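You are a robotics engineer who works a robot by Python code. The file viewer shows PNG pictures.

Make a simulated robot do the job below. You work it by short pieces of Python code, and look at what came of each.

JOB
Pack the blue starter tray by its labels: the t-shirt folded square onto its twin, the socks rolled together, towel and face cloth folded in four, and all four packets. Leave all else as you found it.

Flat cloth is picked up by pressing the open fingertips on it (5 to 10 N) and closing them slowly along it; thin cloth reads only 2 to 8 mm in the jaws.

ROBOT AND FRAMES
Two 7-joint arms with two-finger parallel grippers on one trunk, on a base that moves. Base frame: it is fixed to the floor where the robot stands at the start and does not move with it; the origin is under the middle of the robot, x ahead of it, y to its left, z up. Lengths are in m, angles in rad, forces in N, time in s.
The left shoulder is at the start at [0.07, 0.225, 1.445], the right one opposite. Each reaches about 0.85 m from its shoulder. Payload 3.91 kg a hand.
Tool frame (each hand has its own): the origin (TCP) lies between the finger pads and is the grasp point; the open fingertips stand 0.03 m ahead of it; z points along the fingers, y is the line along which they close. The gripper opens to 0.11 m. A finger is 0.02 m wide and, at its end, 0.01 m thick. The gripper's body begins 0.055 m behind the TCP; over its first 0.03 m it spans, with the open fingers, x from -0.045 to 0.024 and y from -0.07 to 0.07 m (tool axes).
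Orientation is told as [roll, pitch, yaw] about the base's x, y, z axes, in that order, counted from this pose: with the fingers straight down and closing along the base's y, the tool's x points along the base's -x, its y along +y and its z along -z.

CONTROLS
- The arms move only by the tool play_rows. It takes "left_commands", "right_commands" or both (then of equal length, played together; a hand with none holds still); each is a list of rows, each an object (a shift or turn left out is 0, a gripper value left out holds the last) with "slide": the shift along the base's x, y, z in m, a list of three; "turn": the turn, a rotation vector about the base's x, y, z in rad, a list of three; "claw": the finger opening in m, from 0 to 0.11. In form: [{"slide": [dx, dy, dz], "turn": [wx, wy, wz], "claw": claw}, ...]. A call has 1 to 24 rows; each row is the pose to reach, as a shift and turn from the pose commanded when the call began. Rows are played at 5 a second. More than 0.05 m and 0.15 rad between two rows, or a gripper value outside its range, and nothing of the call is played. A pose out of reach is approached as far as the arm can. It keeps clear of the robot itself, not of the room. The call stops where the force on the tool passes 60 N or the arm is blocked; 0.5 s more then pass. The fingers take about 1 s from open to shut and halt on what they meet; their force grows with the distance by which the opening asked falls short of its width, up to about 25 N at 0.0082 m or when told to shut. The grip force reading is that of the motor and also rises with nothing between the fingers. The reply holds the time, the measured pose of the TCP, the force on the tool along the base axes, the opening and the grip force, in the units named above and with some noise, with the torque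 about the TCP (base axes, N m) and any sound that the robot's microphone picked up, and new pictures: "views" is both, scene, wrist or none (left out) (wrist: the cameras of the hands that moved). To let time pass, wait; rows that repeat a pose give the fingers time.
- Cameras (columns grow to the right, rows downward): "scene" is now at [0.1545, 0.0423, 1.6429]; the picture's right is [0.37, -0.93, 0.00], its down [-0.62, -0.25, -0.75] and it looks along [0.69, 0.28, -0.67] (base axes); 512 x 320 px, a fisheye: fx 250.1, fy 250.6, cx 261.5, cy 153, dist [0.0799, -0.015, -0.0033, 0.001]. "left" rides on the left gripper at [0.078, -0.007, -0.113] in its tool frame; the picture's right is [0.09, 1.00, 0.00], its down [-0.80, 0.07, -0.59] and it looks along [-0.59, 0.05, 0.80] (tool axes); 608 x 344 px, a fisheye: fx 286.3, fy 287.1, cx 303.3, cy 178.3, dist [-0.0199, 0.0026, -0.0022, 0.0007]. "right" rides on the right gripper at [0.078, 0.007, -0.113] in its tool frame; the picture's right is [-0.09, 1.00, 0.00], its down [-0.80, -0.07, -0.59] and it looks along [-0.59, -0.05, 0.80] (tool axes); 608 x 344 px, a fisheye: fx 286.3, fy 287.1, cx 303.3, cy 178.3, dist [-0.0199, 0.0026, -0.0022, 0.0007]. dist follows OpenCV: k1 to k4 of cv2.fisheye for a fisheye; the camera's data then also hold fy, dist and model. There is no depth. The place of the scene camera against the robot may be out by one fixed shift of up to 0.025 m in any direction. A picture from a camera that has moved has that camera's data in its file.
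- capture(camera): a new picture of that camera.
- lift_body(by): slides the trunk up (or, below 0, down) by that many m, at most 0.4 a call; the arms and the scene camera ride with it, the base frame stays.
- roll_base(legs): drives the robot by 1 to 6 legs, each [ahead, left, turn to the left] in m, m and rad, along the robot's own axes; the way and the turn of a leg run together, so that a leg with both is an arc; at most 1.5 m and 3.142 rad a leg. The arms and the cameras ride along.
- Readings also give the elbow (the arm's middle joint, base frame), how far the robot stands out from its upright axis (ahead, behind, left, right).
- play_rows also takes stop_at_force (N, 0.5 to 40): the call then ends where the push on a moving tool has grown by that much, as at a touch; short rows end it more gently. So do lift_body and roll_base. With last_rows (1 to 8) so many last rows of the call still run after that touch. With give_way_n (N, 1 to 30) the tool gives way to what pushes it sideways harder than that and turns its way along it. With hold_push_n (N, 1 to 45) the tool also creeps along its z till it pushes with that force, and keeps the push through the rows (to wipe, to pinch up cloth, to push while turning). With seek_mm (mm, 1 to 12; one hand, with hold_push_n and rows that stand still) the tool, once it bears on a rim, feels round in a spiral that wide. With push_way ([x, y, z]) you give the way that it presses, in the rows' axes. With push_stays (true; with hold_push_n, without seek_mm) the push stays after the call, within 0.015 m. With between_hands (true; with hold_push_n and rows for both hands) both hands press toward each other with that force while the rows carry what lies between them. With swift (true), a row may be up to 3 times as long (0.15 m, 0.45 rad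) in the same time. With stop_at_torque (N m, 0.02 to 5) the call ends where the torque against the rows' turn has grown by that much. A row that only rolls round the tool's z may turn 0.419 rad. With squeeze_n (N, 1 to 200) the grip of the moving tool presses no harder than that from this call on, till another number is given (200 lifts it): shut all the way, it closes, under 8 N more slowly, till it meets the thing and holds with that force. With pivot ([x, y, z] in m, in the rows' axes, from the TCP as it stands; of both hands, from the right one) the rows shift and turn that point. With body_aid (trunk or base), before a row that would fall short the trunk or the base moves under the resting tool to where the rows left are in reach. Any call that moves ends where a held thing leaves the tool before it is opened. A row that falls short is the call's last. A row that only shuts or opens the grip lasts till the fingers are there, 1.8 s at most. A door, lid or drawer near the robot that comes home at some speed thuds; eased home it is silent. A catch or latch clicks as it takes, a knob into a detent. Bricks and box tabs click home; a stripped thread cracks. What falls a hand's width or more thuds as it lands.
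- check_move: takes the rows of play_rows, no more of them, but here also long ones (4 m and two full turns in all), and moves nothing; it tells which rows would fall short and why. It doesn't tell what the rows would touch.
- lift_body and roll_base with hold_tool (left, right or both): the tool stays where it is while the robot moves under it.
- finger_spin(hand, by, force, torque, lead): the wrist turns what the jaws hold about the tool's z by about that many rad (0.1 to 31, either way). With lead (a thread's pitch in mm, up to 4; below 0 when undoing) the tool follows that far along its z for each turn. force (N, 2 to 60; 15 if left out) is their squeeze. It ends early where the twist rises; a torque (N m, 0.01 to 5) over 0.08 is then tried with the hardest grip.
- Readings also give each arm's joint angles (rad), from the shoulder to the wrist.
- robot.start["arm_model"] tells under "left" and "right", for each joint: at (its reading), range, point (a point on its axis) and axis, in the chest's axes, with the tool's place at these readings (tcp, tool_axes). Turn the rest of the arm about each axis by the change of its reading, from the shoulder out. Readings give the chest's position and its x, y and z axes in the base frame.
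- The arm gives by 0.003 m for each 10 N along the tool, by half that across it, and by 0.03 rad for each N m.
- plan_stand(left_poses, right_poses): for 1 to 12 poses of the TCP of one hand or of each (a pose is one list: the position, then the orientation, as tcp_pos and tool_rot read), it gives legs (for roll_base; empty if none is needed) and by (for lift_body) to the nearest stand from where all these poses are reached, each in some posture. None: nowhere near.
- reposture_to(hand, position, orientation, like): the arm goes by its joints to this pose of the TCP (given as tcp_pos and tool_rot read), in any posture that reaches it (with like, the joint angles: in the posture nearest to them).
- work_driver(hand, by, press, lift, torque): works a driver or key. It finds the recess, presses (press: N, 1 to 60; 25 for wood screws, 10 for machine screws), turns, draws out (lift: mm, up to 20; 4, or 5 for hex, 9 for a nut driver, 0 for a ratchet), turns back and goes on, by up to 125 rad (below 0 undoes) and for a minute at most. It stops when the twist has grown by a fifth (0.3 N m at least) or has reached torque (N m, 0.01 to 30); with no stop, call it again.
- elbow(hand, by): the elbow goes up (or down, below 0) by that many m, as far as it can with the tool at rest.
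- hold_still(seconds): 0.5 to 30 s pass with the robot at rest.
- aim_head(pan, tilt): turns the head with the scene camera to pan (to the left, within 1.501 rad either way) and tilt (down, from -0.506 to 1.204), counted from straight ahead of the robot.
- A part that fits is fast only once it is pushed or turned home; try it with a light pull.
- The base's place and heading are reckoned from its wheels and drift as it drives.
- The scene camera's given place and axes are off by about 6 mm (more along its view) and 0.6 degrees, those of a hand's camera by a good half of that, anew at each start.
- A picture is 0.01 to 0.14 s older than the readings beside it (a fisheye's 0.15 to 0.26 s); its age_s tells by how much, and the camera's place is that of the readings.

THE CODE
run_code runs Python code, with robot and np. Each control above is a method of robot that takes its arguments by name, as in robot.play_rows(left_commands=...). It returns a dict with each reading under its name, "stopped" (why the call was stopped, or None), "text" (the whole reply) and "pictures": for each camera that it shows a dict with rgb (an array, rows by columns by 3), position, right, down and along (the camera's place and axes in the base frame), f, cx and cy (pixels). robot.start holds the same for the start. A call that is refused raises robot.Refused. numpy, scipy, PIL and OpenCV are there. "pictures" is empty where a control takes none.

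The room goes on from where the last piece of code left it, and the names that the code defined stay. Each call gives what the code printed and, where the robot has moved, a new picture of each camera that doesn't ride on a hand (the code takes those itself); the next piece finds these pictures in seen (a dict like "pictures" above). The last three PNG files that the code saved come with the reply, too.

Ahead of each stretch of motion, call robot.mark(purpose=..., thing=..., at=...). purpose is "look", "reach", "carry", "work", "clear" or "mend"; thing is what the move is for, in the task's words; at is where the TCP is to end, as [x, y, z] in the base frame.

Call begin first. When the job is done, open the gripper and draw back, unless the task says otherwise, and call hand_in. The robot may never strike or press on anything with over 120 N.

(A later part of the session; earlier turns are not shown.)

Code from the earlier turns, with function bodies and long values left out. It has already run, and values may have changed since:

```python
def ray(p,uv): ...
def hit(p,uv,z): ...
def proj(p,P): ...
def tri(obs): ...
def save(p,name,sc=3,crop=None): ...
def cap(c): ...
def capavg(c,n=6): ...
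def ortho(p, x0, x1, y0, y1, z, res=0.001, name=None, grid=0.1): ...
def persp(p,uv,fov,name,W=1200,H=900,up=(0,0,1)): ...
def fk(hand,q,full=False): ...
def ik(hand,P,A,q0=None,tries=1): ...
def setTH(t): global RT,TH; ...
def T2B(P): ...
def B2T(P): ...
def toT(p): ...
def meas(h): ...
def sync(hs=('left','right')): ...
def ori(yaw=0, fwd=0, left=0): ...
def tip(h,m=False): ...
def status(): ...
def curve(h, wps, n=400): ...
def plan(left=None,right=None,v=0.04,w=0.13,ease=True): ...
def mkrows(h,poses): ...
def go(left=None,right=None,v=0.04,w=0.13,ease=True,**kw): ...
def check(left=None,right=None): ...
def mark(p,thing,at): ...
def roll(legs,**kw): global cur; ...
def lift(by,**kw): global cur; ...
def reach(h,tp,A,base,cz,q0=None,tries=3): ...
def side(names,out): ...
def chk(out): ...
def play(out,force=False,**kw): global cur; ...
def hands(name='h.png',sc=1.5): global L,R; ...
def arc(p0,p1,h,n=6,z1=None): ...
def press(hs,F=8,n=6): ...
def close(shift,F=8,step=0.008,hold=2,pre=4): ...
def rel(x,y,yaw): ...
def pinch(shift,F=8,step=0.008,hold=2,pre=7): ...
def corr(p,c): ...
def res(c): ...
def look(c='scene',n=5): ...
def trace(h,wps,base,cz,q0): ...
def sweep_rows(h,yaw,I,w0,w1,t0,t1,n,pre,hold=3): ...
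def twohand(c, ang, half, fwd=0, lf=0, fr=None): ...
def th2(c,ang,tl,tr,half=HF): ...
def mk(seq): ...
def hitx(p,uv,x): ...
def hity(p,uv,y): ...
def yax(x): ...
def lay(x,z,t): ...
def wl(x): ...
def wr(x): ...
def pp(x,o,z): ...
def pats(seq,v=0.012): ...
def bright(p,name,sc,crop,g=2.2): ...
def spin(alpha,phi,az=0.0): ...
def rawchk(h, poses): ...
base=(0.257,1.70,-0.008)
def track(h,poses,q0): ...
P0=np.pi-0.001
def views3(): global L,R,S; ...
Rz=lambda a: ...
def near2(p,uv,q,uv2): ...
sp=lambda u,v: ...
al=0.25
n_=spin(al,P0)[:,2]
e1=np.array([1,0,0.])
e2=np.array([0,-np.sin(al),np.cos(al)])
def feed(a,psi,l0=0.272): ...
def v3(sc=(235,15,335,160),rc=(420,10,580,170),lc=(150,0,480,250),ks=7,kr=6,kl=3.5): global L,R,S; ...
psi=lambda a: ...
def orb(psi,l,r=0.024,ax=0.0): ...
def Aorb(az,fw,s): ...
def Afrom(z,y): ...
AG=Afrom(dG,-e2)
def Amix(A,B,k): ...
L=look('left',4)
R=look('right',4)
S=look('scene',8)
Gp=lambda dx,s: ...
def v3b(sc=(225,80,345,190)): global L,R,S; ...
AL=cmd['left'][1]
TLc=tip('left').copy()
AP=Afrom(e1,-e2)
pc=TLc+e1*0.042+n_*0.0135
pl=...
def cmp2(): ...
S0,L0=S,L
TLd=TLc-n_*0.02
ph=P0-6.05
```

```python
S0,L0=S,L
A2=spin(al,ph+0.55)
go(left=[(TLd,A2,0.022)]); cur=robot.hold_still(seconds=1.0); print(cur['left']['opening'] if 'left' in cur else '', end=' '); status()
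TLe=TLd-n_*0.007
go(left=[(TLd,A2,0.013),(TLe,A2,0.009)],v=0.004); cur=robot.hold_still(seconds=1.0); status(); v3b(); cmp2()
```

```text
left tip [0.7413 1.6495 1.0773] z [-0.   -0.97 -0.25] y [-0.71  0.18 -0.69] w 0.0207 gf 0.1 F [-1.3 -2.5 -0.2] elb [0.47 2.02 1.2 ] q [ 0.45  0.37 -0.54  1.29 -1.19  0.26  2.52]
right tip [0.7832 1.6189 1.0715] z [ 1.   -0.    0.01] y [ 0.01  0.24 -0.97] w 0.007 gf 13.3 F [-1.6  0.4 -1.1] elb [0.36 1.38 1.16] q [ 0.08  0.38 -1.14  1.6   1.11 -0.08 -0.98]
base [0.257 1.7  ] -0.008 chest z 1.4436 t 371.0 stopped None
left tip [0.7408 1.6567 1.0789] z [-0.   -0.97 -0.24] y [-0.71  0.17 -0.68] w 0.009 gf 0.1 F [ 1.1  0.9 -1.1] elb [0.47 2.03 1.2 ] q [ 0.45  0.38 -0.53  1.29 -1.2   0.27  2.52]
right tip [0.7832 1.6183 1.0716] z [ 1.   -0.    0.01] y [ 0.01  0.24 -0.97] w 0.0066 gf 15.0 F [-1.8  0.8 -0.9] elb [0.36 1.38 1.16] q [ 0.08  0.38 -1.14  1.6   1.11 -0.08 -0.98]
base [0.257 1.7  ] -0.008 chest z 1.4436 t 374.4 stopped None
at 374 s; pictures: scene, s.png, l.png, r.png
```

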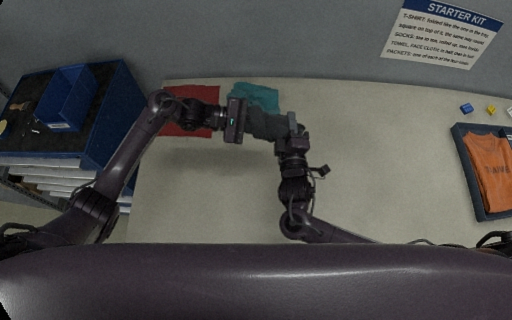

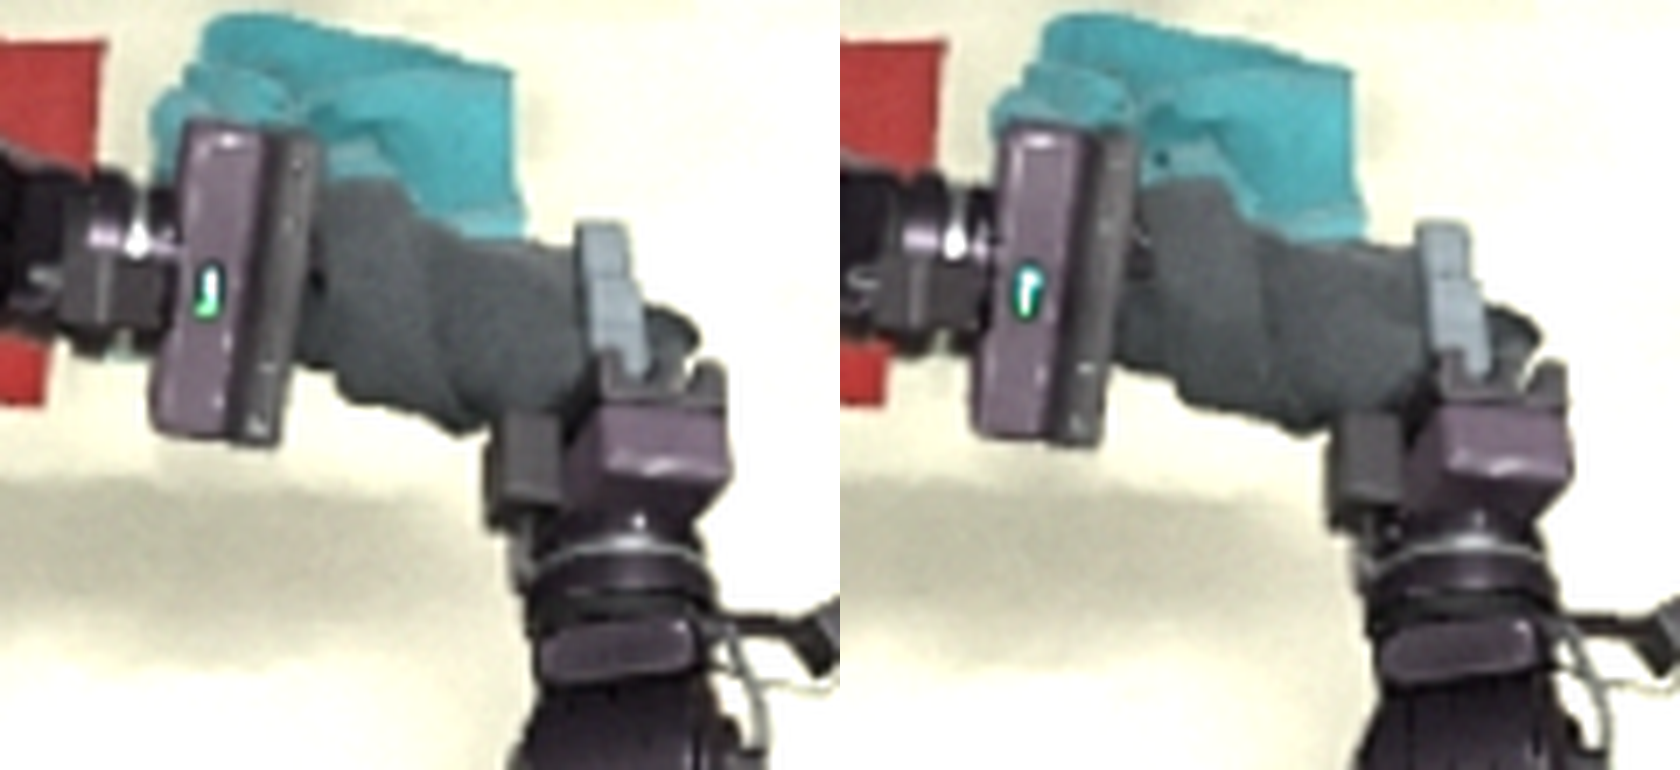

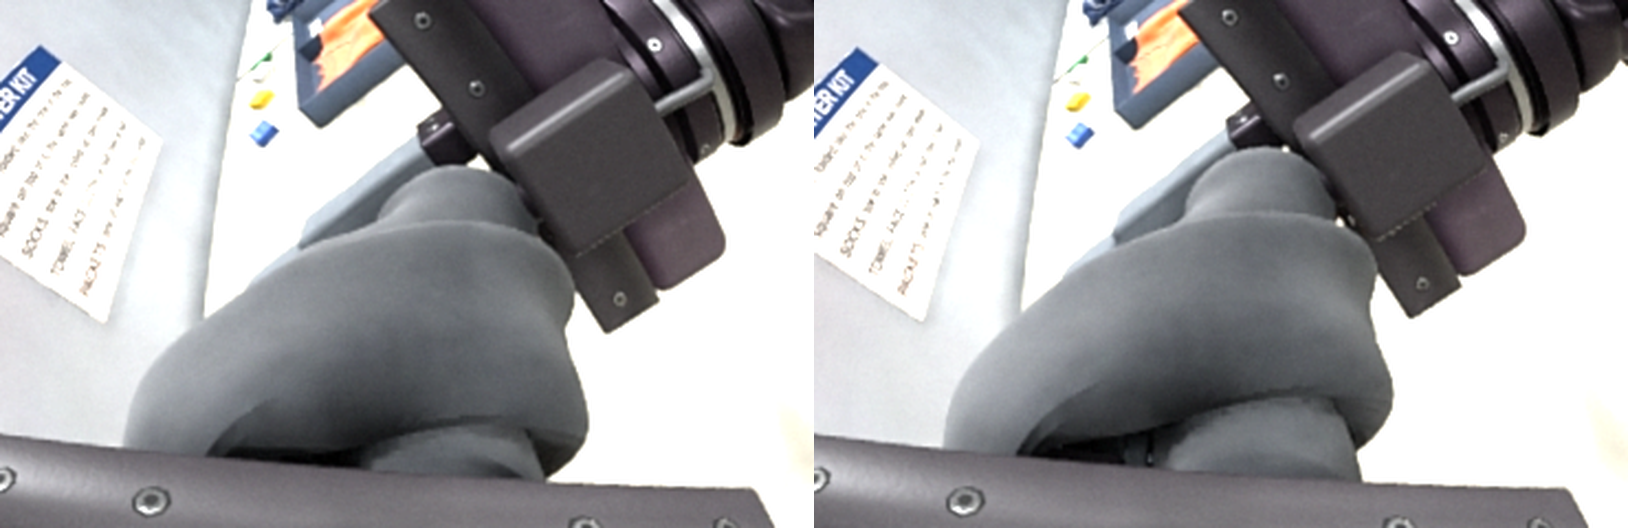

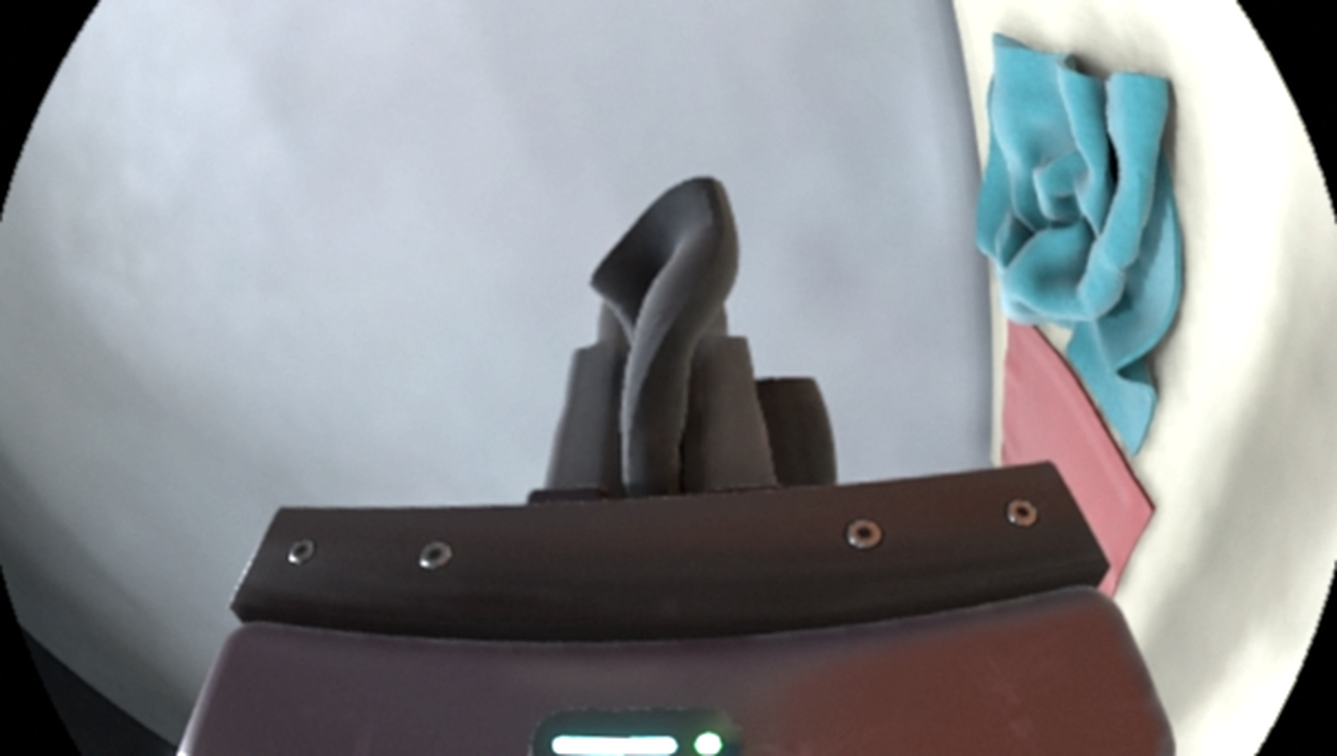

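```python
S0,L0=S,L
TLf=TLe-n_*0.012
try: go(left=[(TLf,A2,0.009)],v=0.004)
except RuntimeError as e: print(e)
cur=robot.hold_still(seconds=0.6); status(); v3b(); cmp2()
```

```text
left tip [0.7411 1.668  1.0817] z [-0.   -0.97 -0.24] y [-0.71  0.17 -0.68] w 0.009 gf 0.0 F [ 0.9 -1.5 -1.5] elb [0.46 2.03 1.2 ] q [ 0.45  0.4  -0.52  1.3  -1.22  0.28  2.52]
right tip [0.7833 1.6185 1.0716] z [ 1.   -0.    0.01] y [ 0.01  0.24 -0.97] w 0.0066 gf 14.6 F [-1.7  1.3 -1. ] elb [0.36 1.38 1.16] q [ 0.08  0.38 -1.14  1.6   1.11 -0.08 -0.98]
base [0.257 1.7  ] -0.008 chest z 1.4436 t 376.2 stopped None
at 376 s; pictures: scene, s.png, l.png, r.png
```

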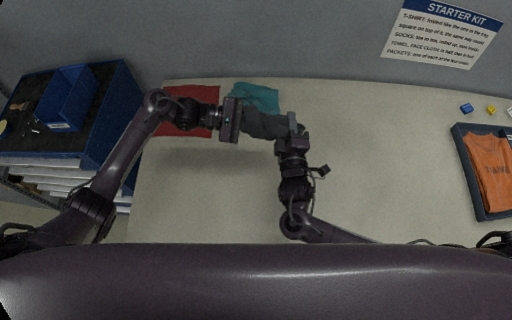

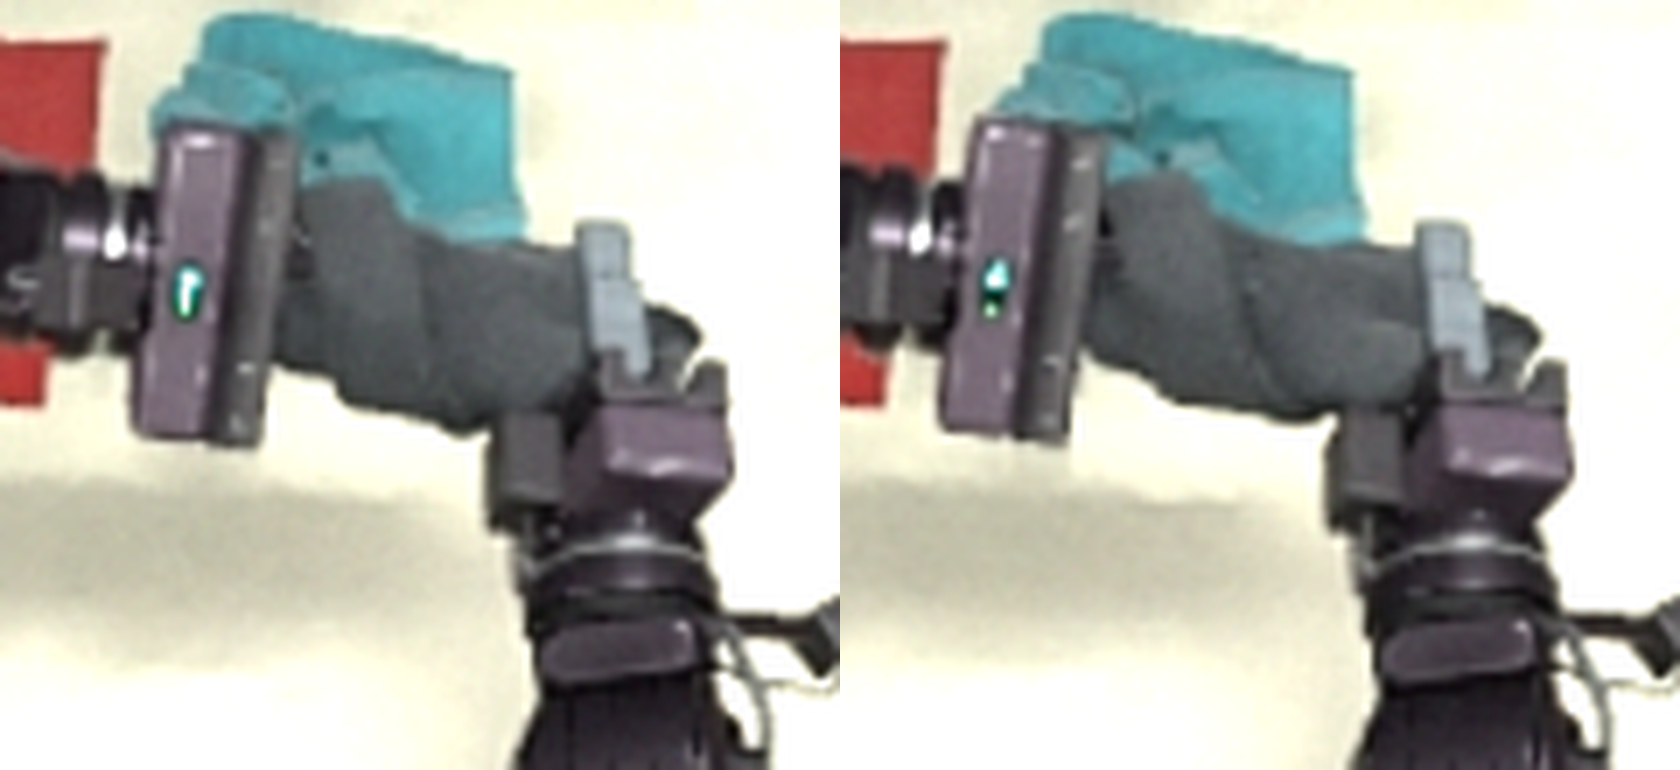

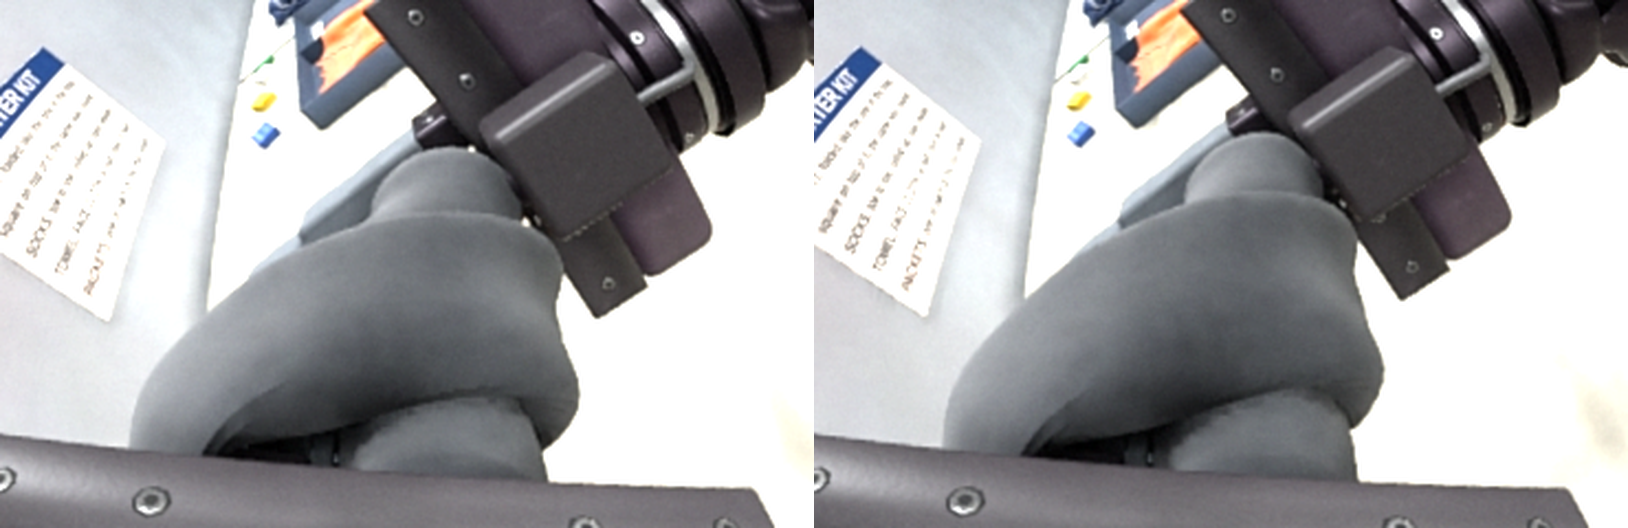

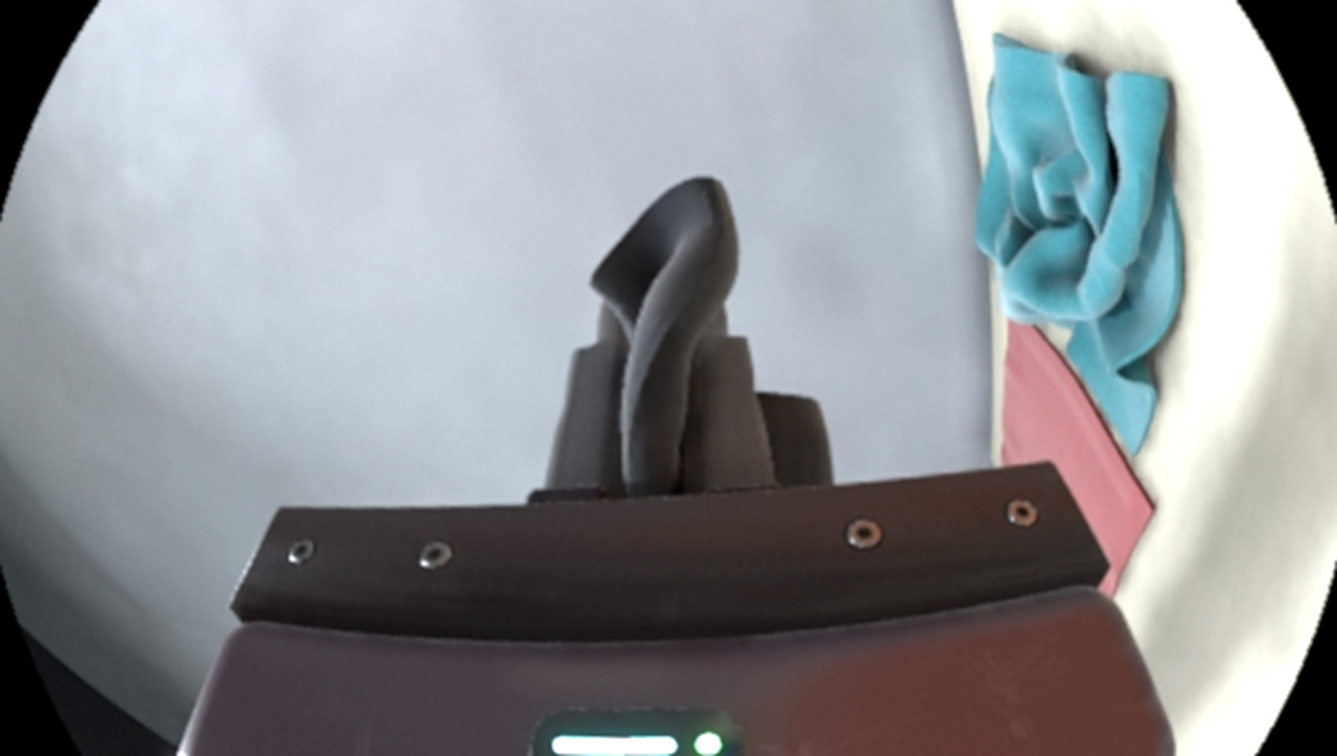

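```python
S0,L0=S,L
mark('mend','socks: close the roll up again',TLc)
TLg=TLc-n_*0.004
try: go(left=[(TLg,A2,0.009)],v=0.008)
except RuntimeError as e: print(e)
cur=robot.hold_still(seconds=0.5); status(); v3b(); cmp2()
```

```text
left tip [0.7413 1.6359 1.0739] z [-0.   -0.97 -0.24] y [-0.71  0.17 -0.68] w 0.0094 gf 0.4 F [0.5 4.6 1.4] elb [0.47 2.01 1.19] q [ 0.46  0.34 -0.55  1.27 -1.17  0.24  2.51]
right tip [0.7834 1.6162 1.0711] z [ 1.   -0.    0.01] y [ 0.01  0.24 -0.97] w 0.0066 gf 13.8 F [-1.6 -5.4  0.3] elb [0.36 1.38 1.16] q [ 0.08  0.38 -1.13  1.6   1.11 -0.08 -0.98]
base [0.257 1.7  ] -0.008 chest z 1.4436 t 378.1 stopped None
at 378 s; pictures: scene, s.png, l.png, r.png
```

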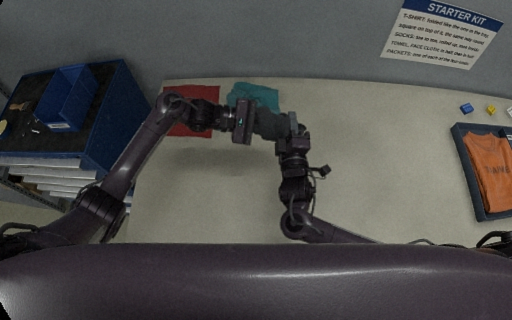

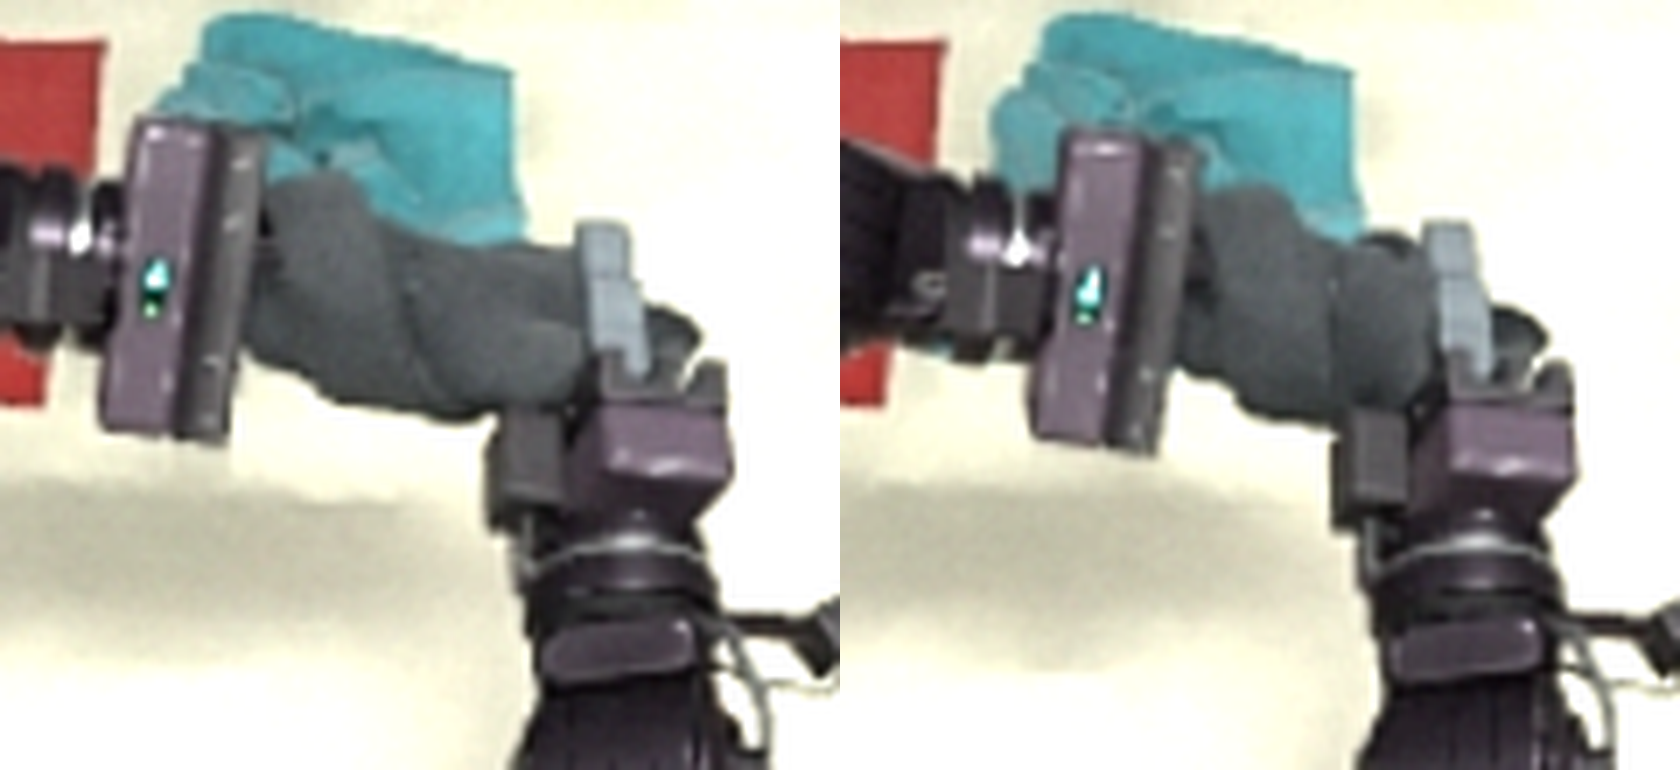

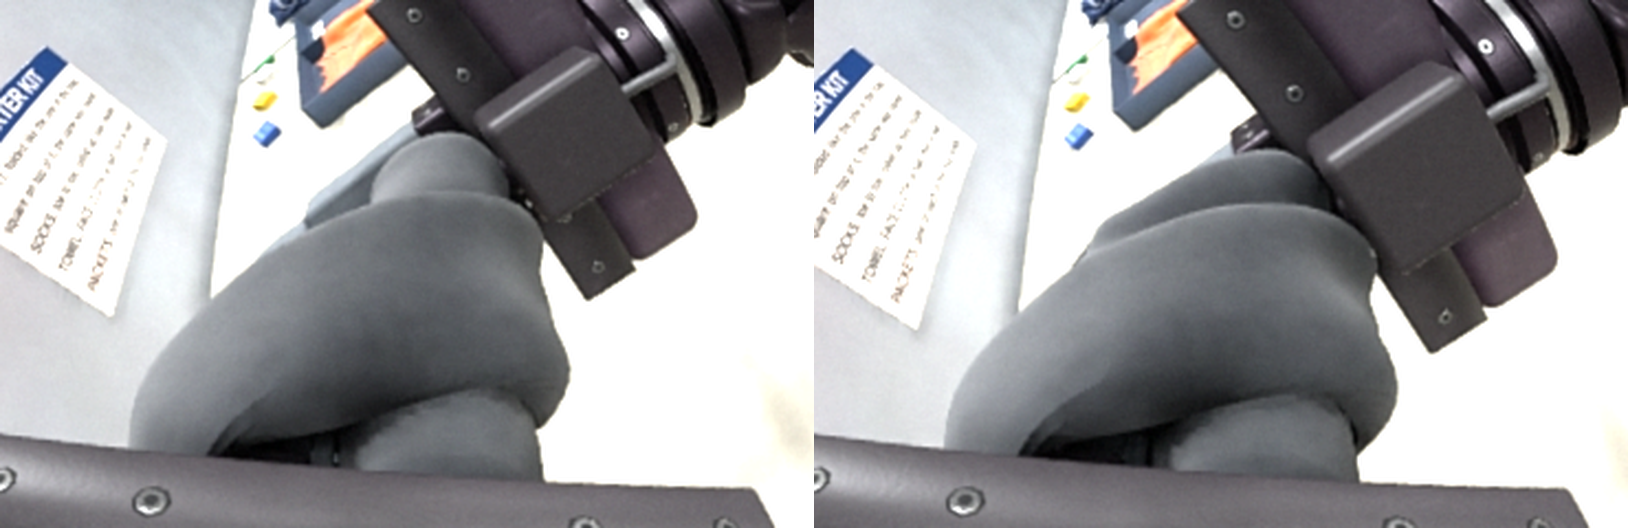

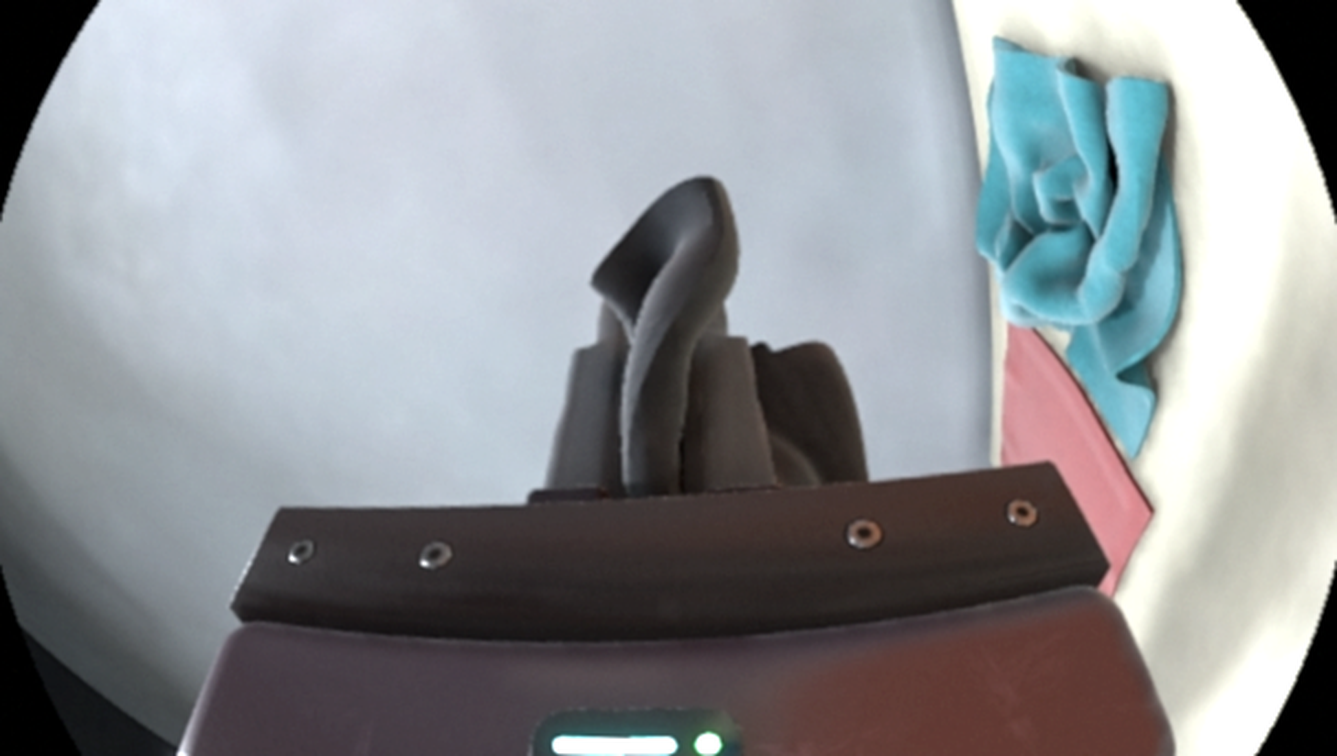

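```python
a2=0.35
n2=spin(a2,P0)[:,2]; u2=np.array([0,-np.sin(a2),np.cos(a2)])
qL=[0.46,0.34,-0.55,1.27,-1.17,0.24,2.51]; qR=[0.08,0.38,-1.13,1.6,1.11,-0.08,-0.98]
tl=0.26; dS=-u2*np.cos(tl)-n2*np.sin(tl); AS=Afrom(dS,(-1,0,0)); print(np.round(AS,2))
for czz in (1.30,1.34):
  for T in [(0.78,1.63,0.94),(0.70,1.63,0.852),(0.70,1.73,0.89),(0.66,1.63,0.852)]:
    for p in (ph,ph-0.2):
        print(czz,T,round(p-ph,2),reach('left',T,spin(a2,p),base,czz,qL,1))
  T=np.array((0.70,1.63,0.852)); print('R',reach('right',T-n2*0.074-u2*0.012,AS,base,czz,qR,1))
print(cur['text'][-900:])
```

```text
[[-0.   -1.   -0.  ]
 [-0.82  0.    0.57]
 [-0.57  0.   -0.82]]
1.3 (0.78, 1.63, 0.94) 0.0 (np.float64(0.0), array([ 0.55,  0.16, -0.34,  1.07, -1.37, -0.05,  2.97]), array([0.5 , 1.96, 1.06]))
1.3 (0.78, 1.63, 0.94) -0.2 (np.float64(0.0216), array([ 0.56,  0.04, -0.14,  0.91, -1.44, -0.21,  2.97]), array([0.5 , 1.93, 1.06]))
1.3 (0.7, 1.63, 0.852) 0.0 (np.float64(0.0), array([ 0.31,  0.26, -0.47,  1.19, -1.19,  0.06,  2.87]), array([0.43, 1.99, 1.03]))
1.3 (0.7, 1.63, 0.852) -0.2 (np.float64(0.0), array([ 0.27,  0.15, -0.28,  1.15, -1.31, -0.09,  2.97]), array([0.42, 1.96, 1.02]))
1.3 (0.7, 1.73, 0.89) 0.0 (np.float64(0.0), array([ 0.28,  0.5 , -0.4 ,  1.36, -1.3 ,  0.22,  2.96]), array([0.42, 2.06, 1.05]))
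1.3 (0.7, 1.73, 0.89) -0.2 (np.float64(0.0222), array([ 0.27,  0.36, -0.23,  1.22, -1.44,  0.1 ,  2.97]), array([0.42, 2.02, 1.03]))
1.3 (0.66, 1.63, 0.852) 0.0 (np.float64(0.0), array([ 0.16,  0.26, -0.41,  1.35, -1.21, -0.01,  2.87]), array([0.39, 1.99, 1.02]))
1.3 (0.66, 1.63, 0.852) -0.2 (np.float64(0.0), array([ 0.12,  0.12, -0.2 ,  1.31, -1.35, -0.17,  2.97]), array([0.38, 1.96, 1.01]))
R (np.float64(0.0), array([ 0.57,  0.47, -0.79,  1.56, -1.27, -0.36,  0.53]), array([0.48, 1.35, 1.08]))
1.34 (0.78, 1.63, 0.94) 0.0 (np.float64(0.0), array([ 0.57,  0.16, -0.4 ,  0.92, -1.32,  0.02,  2.85]), array([0.5 , 1.96, 1.1 ]))
1.34 (0.78, 1.63, 0.94) -0.2 (np.float64(0.0), array([ 0.55,  0.08, -0.22,  0.87, -1.4 , -0.15,  2.97]), array([0.5 , 1.94, 1.1 ]))
1.34 (0.7, 1.63, 0.852) 0.0 (np.float64(0.0), array([ 0.36,  0.24, -0.55,  1.01, -1.15,  0.14,  2.76]), array([0.45, 1.98, 1.07]))
1.34 (0.7, 1.63, 0.852) -0.2 (np.float64(0.0), array([ 0.33,  0.16, -0.38,  0.96, -1.25,  0.01,  2.86]), array([0.44, 1.96, 1.07]))
1.34 (0.7, 1.73, 0.89) 0.0 (np.float64(0.0), array([ 0.32,  0.46, -0.46,  1.2 , -1.28,  0.25,  2.84]), array([0.43, 2.05, 1.09]))
1.34 (0.7, 1.73, 0.89) -0.2 (np.float64(0.0), array([ 0.29,  0.38, -0.31,  1.16, -1.39,  0.12,  2.97]), array([0.42, 2.03, 1.08]))
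1.34 (0.66, 1.63, 0.852) 0.0 (np.float64(0.0), array([ 0.21,  0.27, -0.51,  1.19, -1.13,  0.09,  2.78]), array([0.4 , 1.99, 1.06]))
1.34 (0.66, 1.63, 0.852) -0.2 (np.float64(0.0), array([ 0.18,  0.2 , -0.38,  1.16, -1.22, -0.01,  2.91]), array([0.4 , 1.97, 1.05]))
R (np.float64(0.0001), array([ 0.55,  0.46, -0.85,  1.47, -1.17, -0.34,  0.42]), array([0.48, 1.35, 1.11]))
1.227, 0.759, 0.365]
left_contact_force: [-0.1, 4.6, 1.4]
left_mean force: [-0.2, 4.63, 1.39]
left_ft_torque: [0.09, 0.15, 0.1]
left_width: 0.0094
left_grip_force: 0.4
left_joint angles: [0.457, 0.34, -0.552, 1.267, -1.171, 0.241, 2.51]
left_elbow: [0.216, 2.056, 1.194]
right_tcp_pos: [0.5477, 1.697, 1.0709]
right_tool_rot: [-1.578, -0.239, 1.695]
right_contact_force: [-0.9, -5.6, 0.3]
right_mean force: [-0.85, -5.53, 0.33]
right_ft_torque: [0.15, 0.02, 0.49]
right_width: 0.0066
right_grip_force: 13.8
right_joint angles: [0.082, 0.38, -1.134, 1.604, 1.107, -0.08, -0.977]
right_elbow: [0.182, 1.412, 1.16]
trunk travel left (down, up): [-0.939, 0.001]
robot x, y, heading: [0.0445, 1.7192, 0.116]
stands out: [0.54, 0.26, 0.39, 0.4]
chest position: [0.0475, 1.7189, 1.4436]
chest axes: [[0.9931, 0.1175, -0.0033], [-0.1175, 0.9931, -0.0002], [0.0032, 0.0006, 1.0]]
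head pan, tilt: [-0.002, 1.1]
at 378 s; pictures: none, as the robot has not moved
```

```python
mark('mend','socks: let go, to push the roll off at the table',(0.68,1.56,1.10))
TLh=TLg-n_*0.003
go(left=[(TLh,A2,None)],right=[(pc,AP,0.035)]); robot.hold_still(seconds=0.5)
pl=plan(left=[(TLh,A2,None),(TLh+[0.005,0,0],spin(al,ph+0.4),None),(TLh+[0.02,0,0],spin(0.28,ph+0.15),None),(TLh+[0.035,-0.005,-0.01],spin(0.32,ph+0.05),None),(np.array([0.78,1.63,1.055]),spin(a2,ph),None)],
        right=[(pc+[-0.005,0,-0.003],AP,0.066),(pc+[-0.06,-0.01,-0.012],AP,0.075),((0.665,1.585,1.055),Amix(AP,AS,0.15),0.08),((0.665,1.565,1.08),Amix(AP,AS,0.6),0.085),((0.68,1.56,1.10),AS,0.085)],v=0.03)
print(chk(pl)); play(pl); lift(-0.10); status()
v3b(sc=(215,80,345,200))
```

```text
every row is in reach
left tip [0.7797 1.63   0.9554] z [ 0.   -0.94 -0.35] y [-0.97  0.08 -0.22] w 0.009 gf 0.0 F [ 0.6  1.4 -1.6] elb [0.5  1.98 1.11] q [ 0.58  0.23 -0.52  1.04 -1.25  0.1   2.96]
right tip [0.6802 1.561  1.0016] z [ 0.01  0.58 -0.82] y [-1.    0.   -0.01] w 0.0839 gf 0.1 F [-1.7  1.3  1.3] elb [0.44 1.22 1.23] q [ 0.7   1.03 -0.82  1.92 -1.26  0.07  0.68]
base [0.257 1.7  ] -0.008 chest z 1.3443 t 386.4 stopped None
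at 388 s; pictures: scene, s.png, r.png, l.png
```

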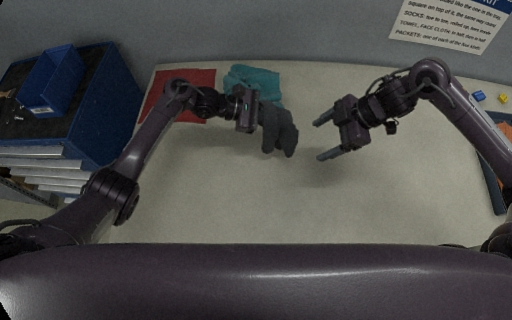

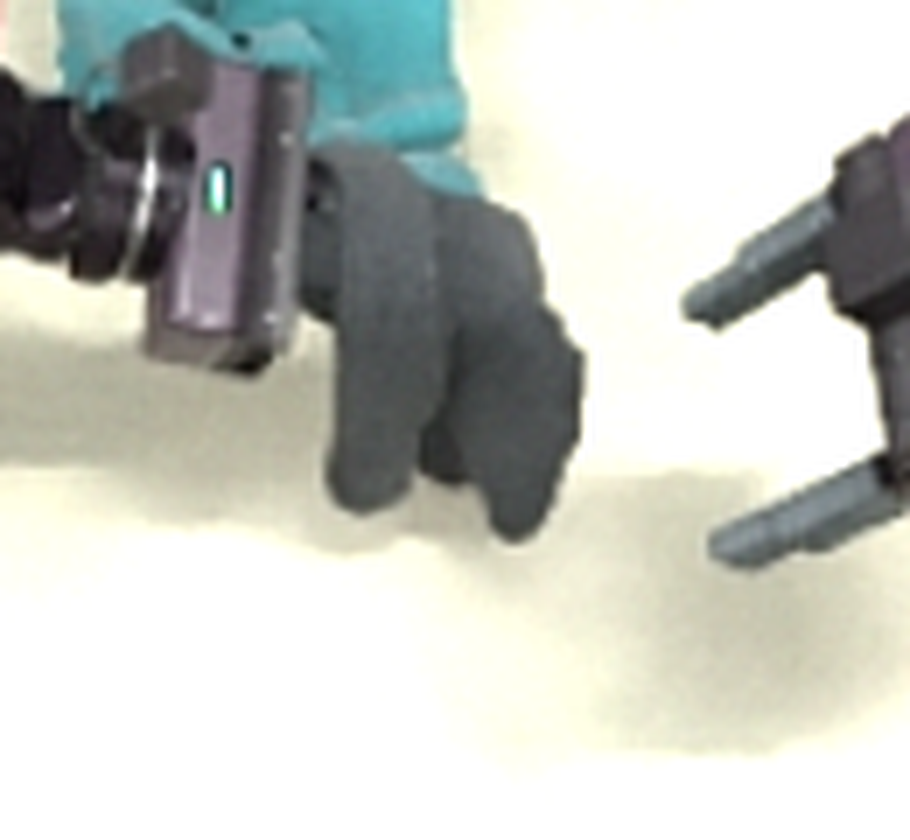

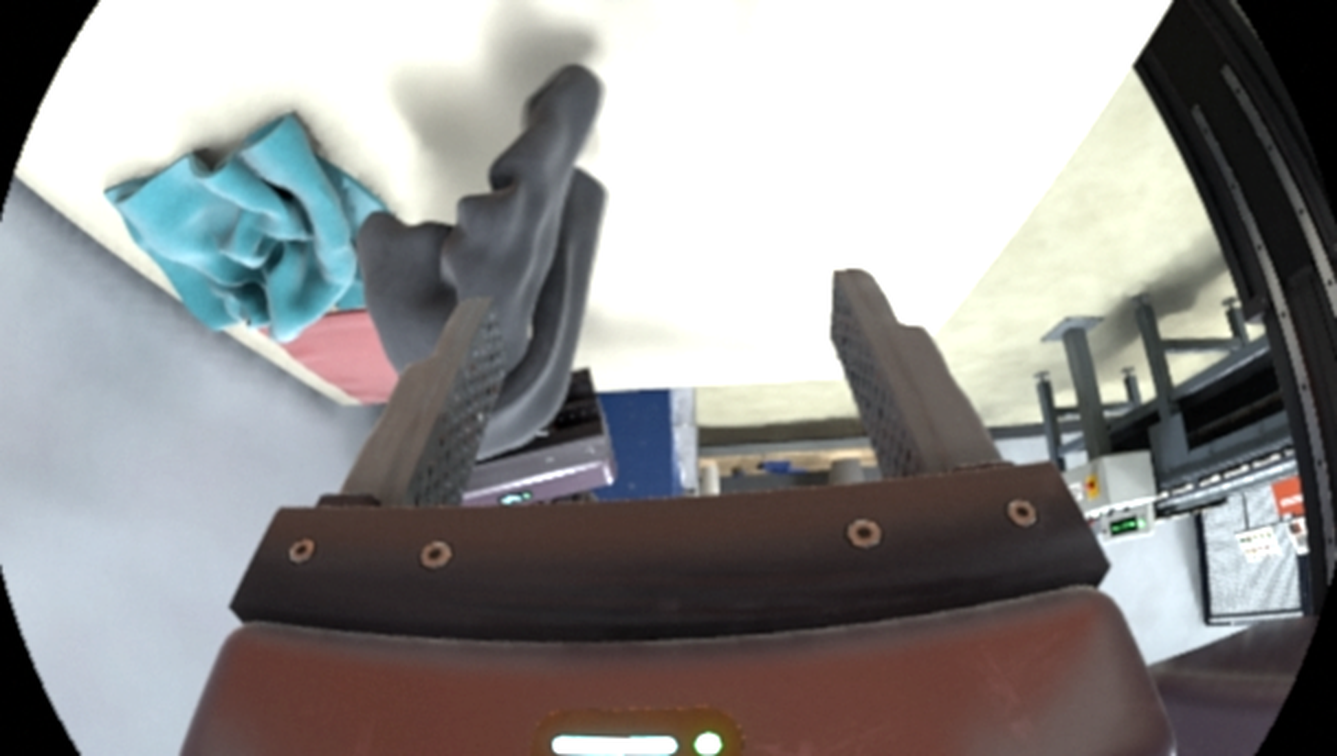

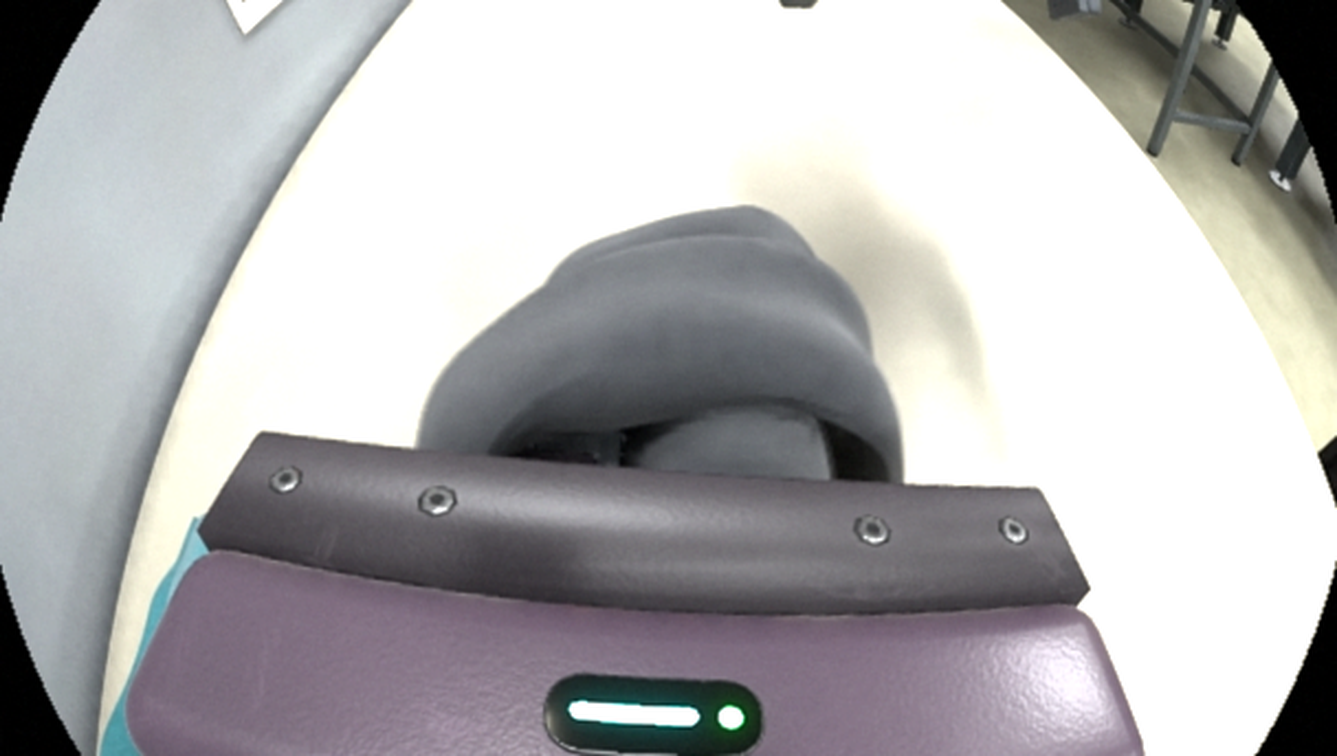

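```python
TT=np.array([0.69,1.615,0.853]); pT=ph-0.2
mark('mend','socks: lay the roll on its cuffs',TT)
pl=plan(left=[((0.778,1.63,0.925),spin(a2,ph-0.03),None),((0.75,1.626,0.895),spin(a2,ph-0.08),None),((0.715,1.62,0.868),spin(a2,ph-0.15),None),(TT,spin(a2,pT),None)],v=0.022)
print(chk(pl)); play(pl); cur=robot.hold_still(seconds=0.5); status()
v3b(sc=(225,130,345,230))
```

```text
every row is in reach
left tip [0.6899 1.6152 0.8527] z [ 0.   -0.94 -0.34] y [-1.    0.01 -0.03] w 0.009 gf 0.0 F [-1.5  1.7 -0.4] elb [0.44 1.97 1.07] q [ 0.32  0.2  -0.52  1.04 -1.14  0.09  2.94]
right tip [0.6805 1.561  1.0009] z [ 0.01  0.58 -0.82] y [-1.    0.   -0.01] w 0.0839 gf 0.0 F [-1.4  1.3  1.4] elb [0.44 1.22 1.23] q [ 0.7   1.03 -0.82  1.92 -1.26  0.07  0.67]
base [0.257 1.7  ] -0.008 chest z 1.3443 t 390.1 stopped None
at 390 s; pictures: scene, s.png, r.png, l.png
```

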